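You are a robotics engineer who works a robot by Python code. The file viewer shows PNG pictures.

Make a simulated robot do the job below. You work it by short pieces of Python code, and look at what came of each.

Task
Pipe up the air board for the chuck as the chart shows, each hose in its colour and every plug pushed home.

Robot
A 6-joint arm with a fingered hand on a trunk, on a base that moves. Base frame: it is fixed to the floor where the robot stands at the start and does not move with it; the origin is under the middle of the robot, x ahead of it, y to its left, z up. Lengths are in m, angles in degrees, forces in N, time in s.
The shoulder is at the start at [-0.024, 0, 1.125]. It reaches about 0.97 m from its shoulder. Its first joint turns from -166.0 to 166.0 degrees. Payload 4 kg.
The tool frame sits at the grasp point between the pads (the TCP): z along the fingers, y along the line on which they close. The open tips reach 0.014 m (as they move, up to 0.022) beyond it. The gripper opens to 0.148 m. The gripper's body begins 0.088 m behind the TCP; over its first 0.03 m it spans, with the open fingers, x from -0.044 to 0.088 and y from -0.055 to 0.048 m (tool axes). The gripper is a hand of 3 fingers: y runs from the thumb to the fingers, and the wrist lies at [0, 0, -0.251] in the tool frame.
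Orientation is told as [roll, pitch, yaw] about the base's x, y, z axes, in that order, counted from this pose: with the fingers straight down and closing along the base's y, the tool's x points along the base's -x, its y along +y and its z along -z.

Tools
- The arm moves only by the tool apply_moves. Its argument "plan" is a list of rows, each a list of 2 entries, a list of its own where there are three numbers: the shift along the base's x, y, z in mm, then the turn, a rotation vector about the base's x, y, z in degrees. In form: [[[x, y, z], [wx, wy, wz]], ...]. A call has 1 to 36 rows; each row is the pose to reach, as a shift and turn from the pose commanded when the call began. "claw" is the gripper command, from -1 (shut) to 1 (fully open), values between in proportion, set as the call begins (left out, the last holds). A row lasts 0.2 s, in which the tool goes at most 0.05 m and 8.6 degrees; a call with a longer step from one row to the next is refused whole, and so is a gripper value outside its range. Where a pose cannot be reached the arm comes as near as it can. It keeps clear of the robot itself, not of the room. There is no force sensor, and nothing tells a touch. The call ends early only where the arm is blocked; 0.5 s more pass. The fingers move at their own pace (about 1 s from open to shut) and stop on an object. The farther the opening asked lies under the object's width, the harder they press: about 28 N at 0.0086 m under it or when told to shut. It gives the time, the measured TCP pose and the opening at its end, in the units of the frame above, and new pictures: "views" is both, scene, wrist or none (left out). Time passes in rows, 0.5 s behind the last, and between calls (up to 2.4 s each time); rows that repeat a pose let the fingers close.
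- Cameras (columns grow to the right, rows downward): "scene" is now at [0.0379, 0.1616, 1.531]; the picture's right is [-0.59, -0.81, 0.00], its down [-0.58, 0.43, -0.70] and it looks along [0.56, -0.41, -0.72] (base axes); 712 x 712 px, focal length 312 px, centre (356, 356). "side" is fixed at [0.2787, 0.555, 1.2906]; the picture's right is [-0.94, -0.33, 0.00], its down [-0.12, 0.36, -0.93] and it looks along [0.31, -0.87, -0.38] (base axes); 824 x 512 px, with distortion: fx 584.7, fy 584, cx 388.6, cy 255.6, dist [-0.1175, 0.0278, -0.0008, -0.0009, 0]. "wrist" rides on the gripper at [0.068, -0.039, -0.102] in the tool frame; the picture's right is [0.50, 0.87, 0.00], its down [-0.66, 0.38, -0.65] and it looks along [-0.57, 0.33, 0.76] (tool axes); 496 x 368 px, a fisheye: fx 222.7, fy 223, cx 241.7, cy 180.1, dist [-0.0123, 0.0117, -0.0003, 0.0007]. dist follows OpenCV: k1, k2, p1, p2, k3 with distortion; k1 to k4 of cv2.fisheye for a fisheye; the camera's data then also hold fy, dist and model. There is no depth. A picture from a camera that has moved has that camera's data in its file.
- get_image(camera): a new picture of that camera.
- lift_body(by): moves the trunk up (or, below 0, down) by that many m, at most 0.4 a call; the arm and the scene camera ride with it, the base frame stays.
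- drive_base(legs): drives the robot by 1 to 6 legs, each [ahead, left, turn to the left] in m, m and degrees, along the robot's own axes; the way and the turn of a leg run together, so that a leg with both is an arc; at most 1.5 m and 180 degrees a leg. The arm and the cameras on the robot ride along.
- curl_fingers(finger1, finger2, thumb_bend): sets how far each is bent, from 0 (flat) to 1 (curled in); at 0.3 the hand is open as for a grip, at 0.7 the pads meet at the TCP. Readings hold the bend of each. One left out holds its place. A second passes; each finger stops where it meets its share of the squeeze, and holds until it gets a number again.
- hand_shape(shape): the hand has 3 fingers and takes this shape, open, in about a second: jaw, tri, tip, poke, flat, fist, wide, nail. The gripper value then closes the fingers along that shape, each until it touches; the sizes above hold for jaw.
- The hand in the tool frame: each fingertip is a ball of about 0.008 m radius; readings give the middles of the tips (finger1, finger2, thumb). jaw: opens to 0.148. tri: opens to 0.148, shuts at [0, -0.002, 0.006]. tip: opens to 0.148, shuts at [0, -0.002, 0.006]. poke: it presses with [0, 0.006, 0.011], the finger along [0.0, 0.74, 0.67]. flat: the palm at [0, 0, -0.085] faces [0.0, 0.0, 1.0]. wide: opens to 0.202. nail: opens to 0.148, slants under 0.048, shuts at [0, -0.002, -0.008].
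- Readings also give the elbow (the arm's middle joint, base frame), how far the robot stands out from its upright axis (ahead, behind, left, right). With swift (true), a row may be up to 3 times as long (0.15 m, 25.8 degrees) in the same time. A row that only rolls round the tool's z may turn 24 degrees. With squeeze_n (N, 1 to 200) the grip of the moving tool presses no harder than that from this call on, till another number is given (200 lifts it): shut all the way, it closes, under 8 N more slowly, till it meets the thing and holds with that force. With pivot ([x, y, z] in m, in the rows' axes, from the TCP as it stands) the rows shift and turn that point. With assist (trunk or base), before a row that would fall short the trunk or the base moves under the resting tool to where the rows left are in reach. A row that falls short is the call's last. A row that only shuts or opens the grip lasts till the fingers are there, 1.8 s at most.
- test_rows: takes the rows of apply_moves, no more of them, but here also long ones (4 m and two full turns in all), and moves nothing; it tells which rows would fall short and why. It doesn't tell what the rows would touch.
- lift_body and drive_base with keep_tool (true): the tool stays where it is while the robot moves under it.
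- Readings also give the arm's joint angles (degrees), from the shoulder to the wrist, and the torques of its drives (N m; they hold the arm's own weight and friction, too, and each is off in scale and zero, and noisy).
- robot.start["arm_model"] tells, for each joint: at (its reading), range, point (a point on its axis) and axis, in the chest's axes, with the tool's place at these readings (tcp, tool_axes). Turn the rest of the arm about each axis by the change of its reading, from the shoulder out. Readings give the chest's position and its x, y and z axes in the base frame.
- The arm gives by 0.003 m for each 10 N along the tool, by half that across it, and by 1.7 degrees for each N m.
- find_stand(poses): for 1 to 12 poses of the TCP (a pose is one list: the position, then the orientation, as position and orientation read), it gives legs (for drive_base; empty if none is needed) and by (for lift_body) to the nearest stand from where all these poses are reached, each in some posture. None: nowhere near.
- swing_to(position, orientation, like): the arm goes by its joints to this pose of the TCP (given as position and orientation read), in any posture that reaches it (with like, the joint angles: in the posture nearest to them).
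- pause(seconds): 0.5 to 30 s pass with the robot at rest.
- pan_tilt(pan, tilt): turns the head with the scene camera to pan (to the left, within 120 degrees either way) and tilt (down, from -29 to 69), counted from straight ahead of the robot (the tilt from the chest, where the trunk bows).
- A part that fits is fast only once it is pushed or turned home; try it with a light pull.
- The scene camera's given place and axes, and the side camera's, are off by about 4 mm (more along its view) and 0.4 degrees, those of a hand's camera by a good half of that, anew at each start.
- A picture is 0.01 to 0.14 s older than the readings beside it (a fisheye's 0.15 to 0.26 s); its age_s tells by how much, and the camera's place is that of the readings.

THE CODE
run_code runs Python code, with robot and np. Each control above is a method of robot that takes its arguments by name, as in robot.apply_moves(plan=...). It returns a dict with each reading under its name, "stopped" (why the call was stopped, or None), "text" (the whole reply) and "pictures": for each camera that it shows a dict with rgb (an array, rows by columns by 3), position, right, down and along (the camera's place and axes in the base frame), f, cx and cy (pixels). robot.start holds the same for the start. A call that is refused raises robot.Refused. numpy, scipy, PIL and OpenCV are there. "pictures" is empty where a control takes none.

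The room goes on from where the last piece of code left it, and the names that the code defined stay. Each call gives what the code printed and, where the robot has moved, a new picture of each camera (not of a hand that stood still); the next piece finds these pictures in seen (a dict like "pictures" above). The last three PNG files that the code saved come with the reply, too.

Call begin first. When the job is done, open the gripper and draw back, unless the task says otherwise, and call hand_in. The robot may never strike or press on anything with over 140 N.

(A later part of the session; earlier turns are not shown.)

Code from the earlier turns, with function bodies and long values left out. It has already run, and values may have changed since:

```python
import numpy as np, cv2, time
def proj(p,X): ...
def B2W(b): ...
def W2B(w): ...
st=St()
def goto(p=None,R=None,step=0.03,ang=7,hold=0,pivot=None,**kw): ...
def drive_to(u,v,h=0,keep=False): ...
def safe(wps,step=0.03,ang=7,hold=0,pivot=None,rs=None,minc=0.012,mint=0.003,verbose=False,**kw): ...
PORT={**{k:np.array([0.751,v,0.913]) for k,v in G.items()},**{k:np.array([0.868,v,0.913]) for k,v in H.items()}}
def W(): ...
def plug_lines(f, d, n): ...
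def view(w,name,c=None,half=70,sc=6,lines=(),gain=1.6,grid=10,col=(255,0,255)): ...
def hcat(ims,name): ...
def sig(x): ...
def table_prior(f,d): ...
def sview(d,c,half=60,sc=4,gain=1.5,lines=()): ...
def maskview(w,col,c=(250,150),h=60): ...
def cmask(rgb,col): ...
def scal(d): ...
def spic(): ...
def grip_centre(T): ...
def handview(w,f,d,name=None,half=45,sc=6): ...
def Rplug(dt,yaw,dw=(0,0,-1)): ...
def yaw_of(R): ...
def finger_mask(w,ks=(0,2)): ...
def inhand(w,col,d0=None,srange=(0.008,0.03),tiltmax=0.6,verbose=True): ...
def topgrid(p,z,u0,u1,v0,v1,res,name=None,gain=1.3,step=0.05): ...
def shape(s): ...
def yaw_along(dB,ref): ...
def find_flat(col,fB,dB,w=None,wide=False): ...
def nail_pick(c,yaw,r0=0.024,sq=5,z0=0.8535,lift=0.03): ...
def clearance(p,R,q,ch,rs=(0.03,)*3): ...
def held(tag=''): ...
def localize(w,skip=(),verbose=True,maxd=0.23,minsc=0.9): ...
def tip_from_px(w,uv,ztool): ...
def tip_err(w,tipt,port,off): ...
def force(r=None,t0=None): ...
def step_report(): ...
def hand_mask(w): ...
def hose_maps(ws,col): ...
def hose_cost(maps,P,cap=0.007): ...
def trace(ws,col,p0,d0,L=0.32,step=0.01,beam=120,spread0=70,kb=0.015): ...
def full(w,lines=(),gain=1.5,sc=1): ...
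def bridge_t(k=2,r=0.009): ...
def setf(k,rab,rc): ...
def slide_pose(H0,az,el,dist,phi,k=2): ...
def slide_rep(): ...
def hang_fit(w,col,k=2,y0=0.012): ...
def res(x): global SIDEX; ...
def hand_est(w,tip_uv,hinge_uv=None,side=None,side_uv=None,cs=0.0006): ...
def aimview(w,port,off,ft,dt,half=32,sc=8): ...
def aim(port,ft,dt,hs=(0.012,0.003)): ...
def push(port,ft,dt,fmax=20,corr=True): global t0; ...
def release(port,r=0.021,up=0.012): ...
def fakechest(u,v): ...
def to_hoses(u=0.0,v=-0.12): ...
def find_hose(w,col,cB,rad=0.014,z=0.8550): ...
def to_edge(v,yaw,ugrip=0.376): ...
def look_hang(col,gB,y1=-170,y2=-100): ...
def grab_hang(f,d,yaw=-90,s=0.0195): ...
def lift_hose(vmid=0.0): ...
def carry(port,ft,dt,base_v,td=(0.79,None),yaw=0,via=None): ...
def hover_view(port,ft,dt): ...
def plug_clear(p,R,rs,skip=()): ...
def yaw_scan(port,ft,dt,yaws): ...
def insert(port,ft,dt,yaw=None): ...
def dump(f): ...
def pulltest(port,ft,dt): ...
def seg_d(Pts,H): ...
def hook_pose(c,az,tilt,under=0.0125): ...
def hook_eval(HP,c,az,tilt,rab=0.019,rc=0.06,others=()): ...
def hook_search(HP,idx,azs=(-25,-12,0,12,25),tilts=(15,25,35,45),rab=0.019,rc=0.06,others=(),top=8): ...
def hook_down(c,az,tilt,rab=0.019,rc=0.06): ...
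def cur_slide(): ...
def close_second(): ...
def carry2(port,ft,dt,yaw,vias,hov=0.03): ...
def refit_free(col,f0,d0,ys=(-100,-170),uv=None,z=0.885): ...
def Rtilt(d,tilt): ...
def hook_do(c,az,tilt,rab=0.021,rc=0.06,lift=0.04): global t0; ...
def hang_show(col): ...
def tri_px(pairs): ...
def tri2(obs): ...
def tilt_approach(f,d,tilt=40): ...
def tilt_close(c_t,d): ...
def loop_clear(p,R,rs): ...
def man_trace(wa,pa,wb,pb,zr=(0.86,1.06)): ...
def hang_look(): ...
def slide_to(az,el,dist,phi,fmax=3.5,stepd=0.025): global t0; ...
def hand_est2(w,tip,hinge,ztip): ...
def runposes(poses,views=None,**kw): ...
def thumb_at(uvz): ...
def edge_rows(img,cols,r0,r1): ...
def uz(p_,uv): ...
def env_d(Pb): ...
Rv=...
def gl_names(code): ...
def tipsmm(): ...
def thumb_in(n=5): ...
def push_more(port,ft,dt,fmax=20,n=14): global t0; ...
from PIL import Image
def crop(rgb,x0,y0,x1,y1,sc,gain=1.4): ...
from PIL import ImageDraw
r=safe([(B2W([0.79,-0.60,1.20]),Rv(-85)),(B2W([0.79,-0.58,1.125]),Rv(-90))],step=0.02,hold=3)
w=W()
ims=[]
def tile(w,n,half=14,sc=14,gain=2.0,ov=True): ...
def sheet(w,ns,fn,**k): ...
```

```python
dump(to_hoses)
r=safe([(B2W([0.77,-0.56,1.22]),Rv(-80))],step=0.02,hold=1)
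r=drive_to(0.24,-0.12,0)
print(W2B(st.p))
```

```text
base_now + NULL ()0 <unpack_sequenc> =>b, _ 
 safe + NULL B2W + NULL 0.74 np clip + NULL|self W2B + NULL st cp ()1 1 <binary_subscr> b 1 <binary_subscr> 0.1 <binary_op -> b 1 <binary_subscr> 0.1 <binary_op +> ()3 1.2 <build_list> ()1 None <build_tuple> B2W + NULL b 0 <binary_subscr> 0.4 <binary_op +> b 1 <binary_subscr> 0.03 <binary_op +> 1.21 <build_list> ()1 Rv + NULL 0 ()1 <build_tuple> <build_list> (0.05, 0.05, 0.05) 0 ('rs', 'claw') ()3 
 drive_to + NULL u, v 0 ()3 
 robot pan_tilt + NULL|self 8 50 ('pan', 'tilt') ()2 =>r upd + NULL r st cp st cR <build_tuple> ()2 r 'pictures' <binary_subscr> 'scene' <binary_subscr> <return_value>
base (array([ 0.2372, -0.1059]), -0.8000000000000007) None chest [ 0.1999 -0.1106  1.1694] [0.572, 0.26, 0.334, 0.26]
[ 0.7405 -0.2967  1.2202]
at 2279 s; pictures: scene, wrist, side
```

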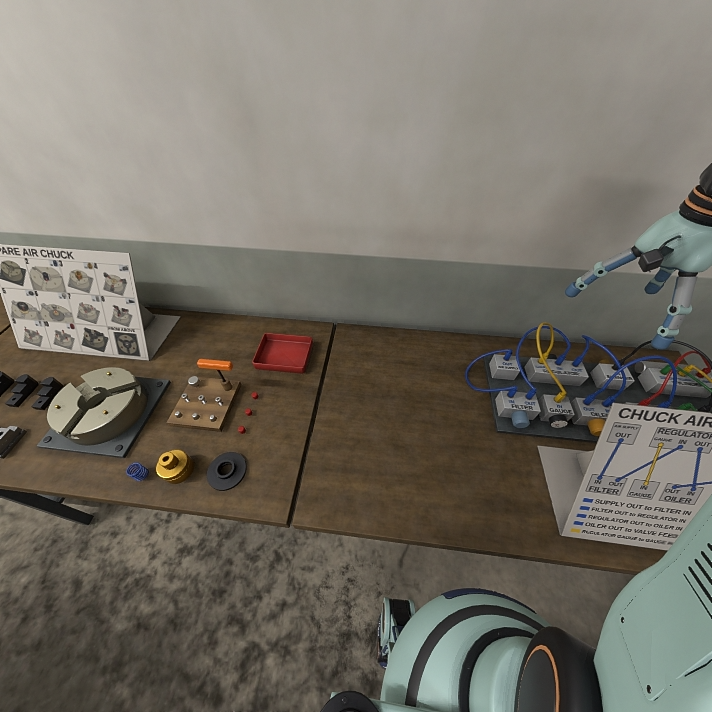

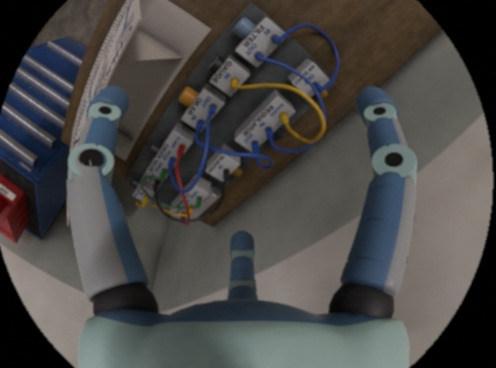

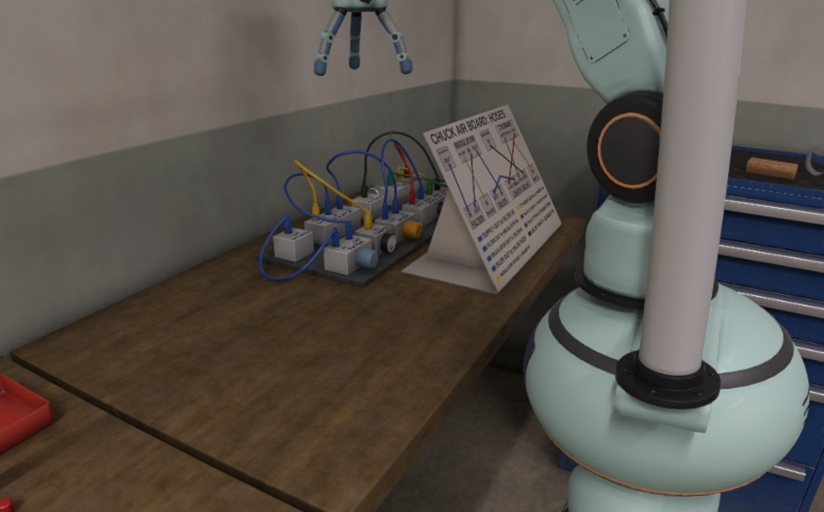

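```python
_=to_hoses(0.0,-0.08)
r=goto(claw=1,hold=5)
r=robot.pan_tilt(pan=-12,tilt=42)
print(r['text'][:600])
robot.pause(seconds=3)
s=robot.get_image(camera='side')['pictures']['side']
crop(s['rgb'],245,115,465,295,6).save('a.png')
s0=robot.start['pictures']['side']['rgb']
Image.fromarray(np.vstack([s0,s['rgb']])).save('b.png')
```

```text
base (array([ 0.0041, -0.0827]), -0.8000000000000007) None chest [-0.0321 -0.0829  1.1704] [0.47, 0.26, 0.334, 0.26]
clock: 2289.7
position: [0.3892, -0.1178, 1.2123]
orientation: [-0.3, -0.2, -10.1]
opening: 0.1477
shape: jaw
bend: [0.3, 0.3, 0.3]
fingertips: [[0.071, 0.0404, 0.0058], [-0.0707, 0.041, 0.0062], [-0.0003, -0.0816, 0.0056]]
joint angles: [-6.4, 0.7, 0.0, 104.2, -0.9, 71.1, -84.0]
joint torques: [0.55, -9.27, -0.1, -8.05, -0.12, 0.14, 0.05]
elbow: [0.0493, -0.091, 1.5365]
trunk travel left (down, up): [-0.316, 0.001]
robot x, y, heading: [-0.0107, -0.0821, -10.8]
stands out: [0.482, 0.26, 0.35, 0.26]
chest position: [-0.0458, -0.0761, 1.1704]
chest axes: [[0.9799, -0.1867, -0.0697], [0.1871, 0.
at 2293 s; pictures: scene, wrist, side, a.png, b.png
```

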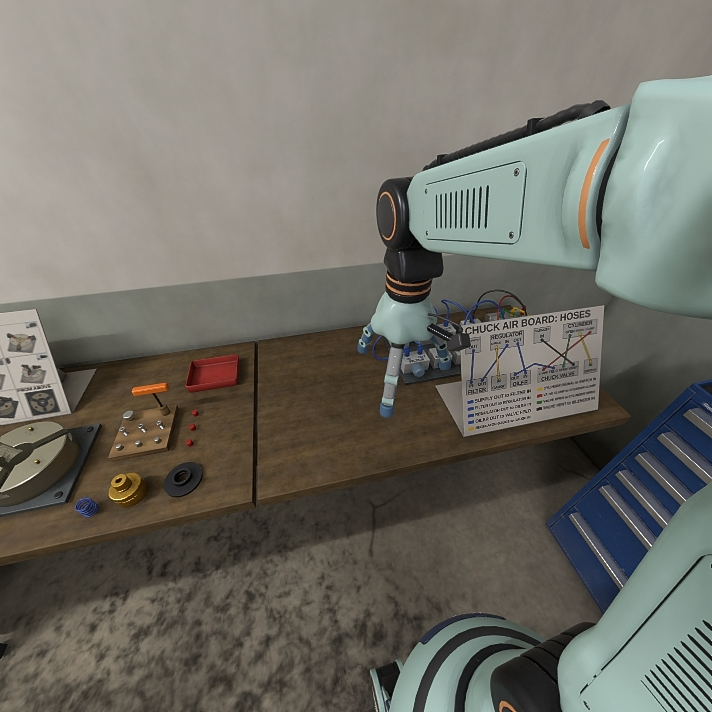

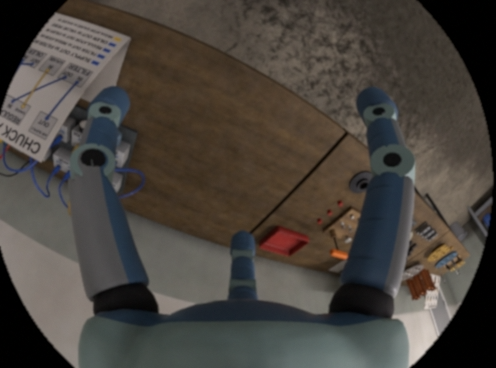

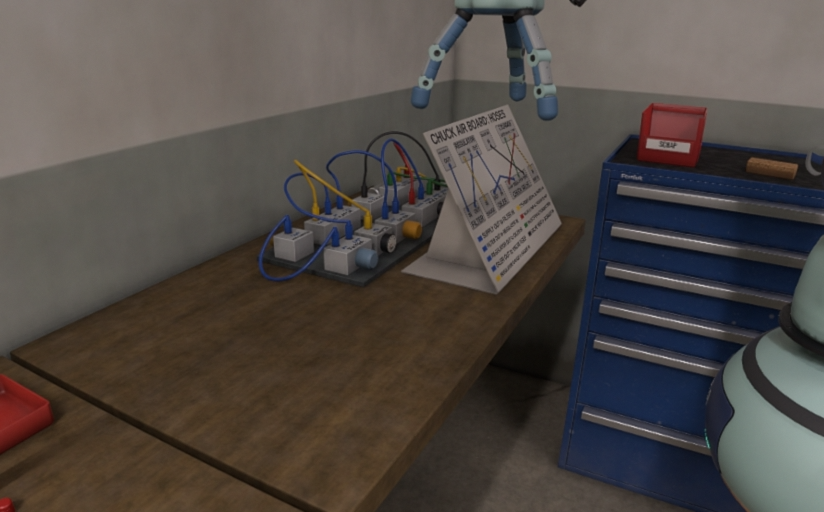

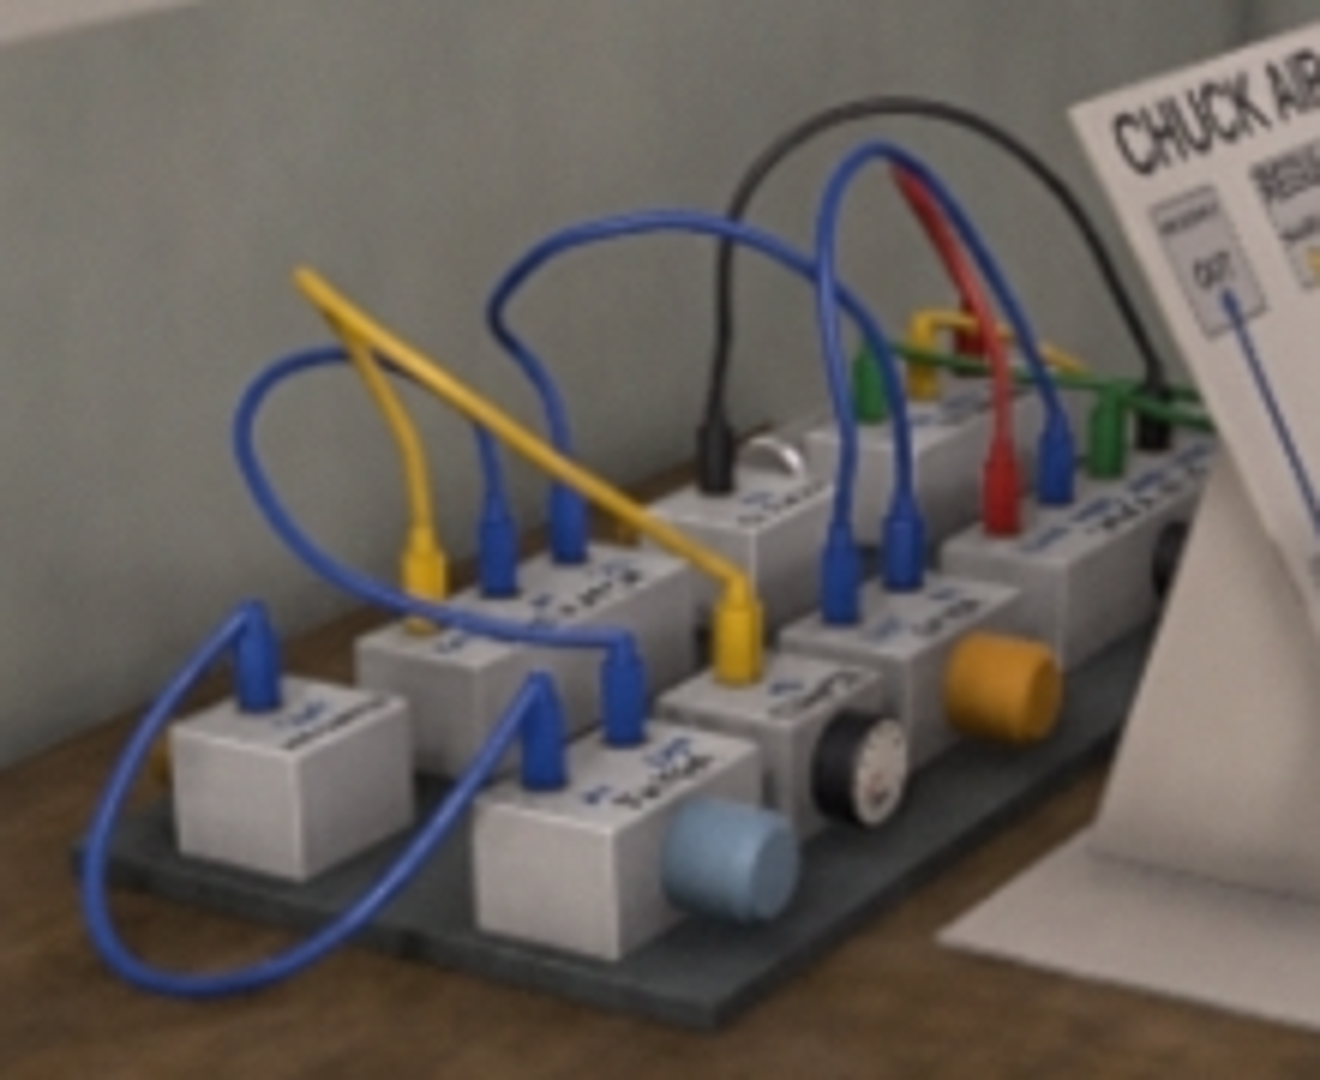

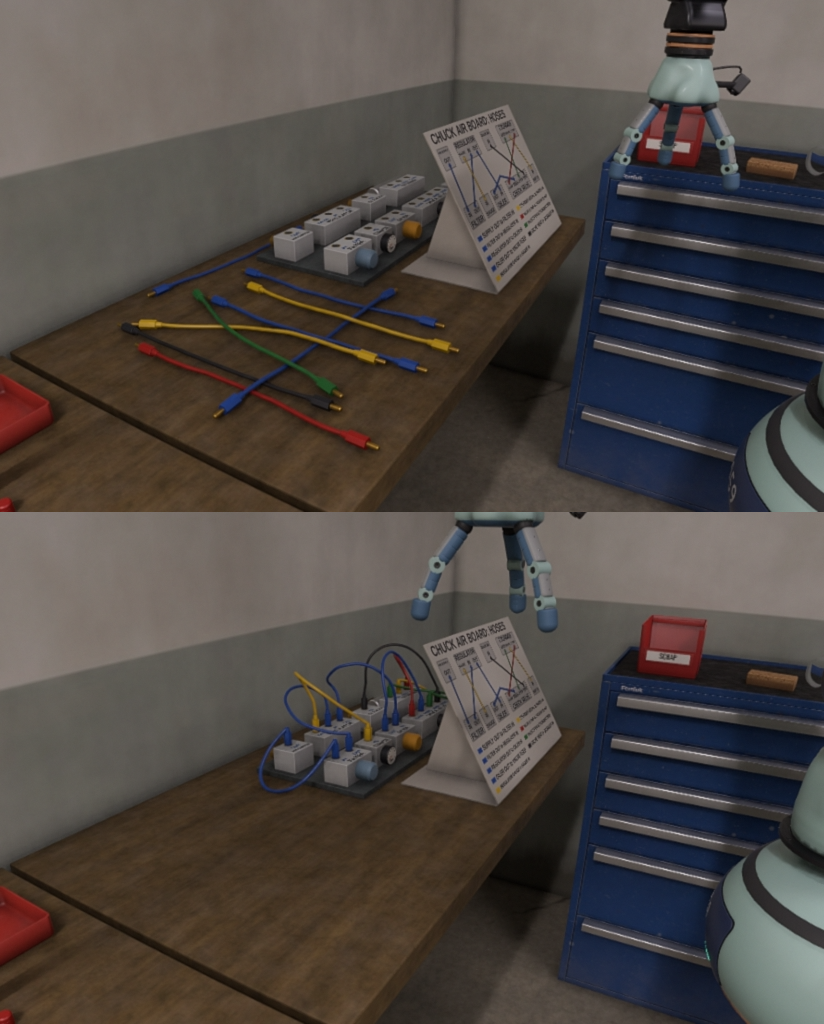

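Request:
hand_in()

```text
Handed in.
```

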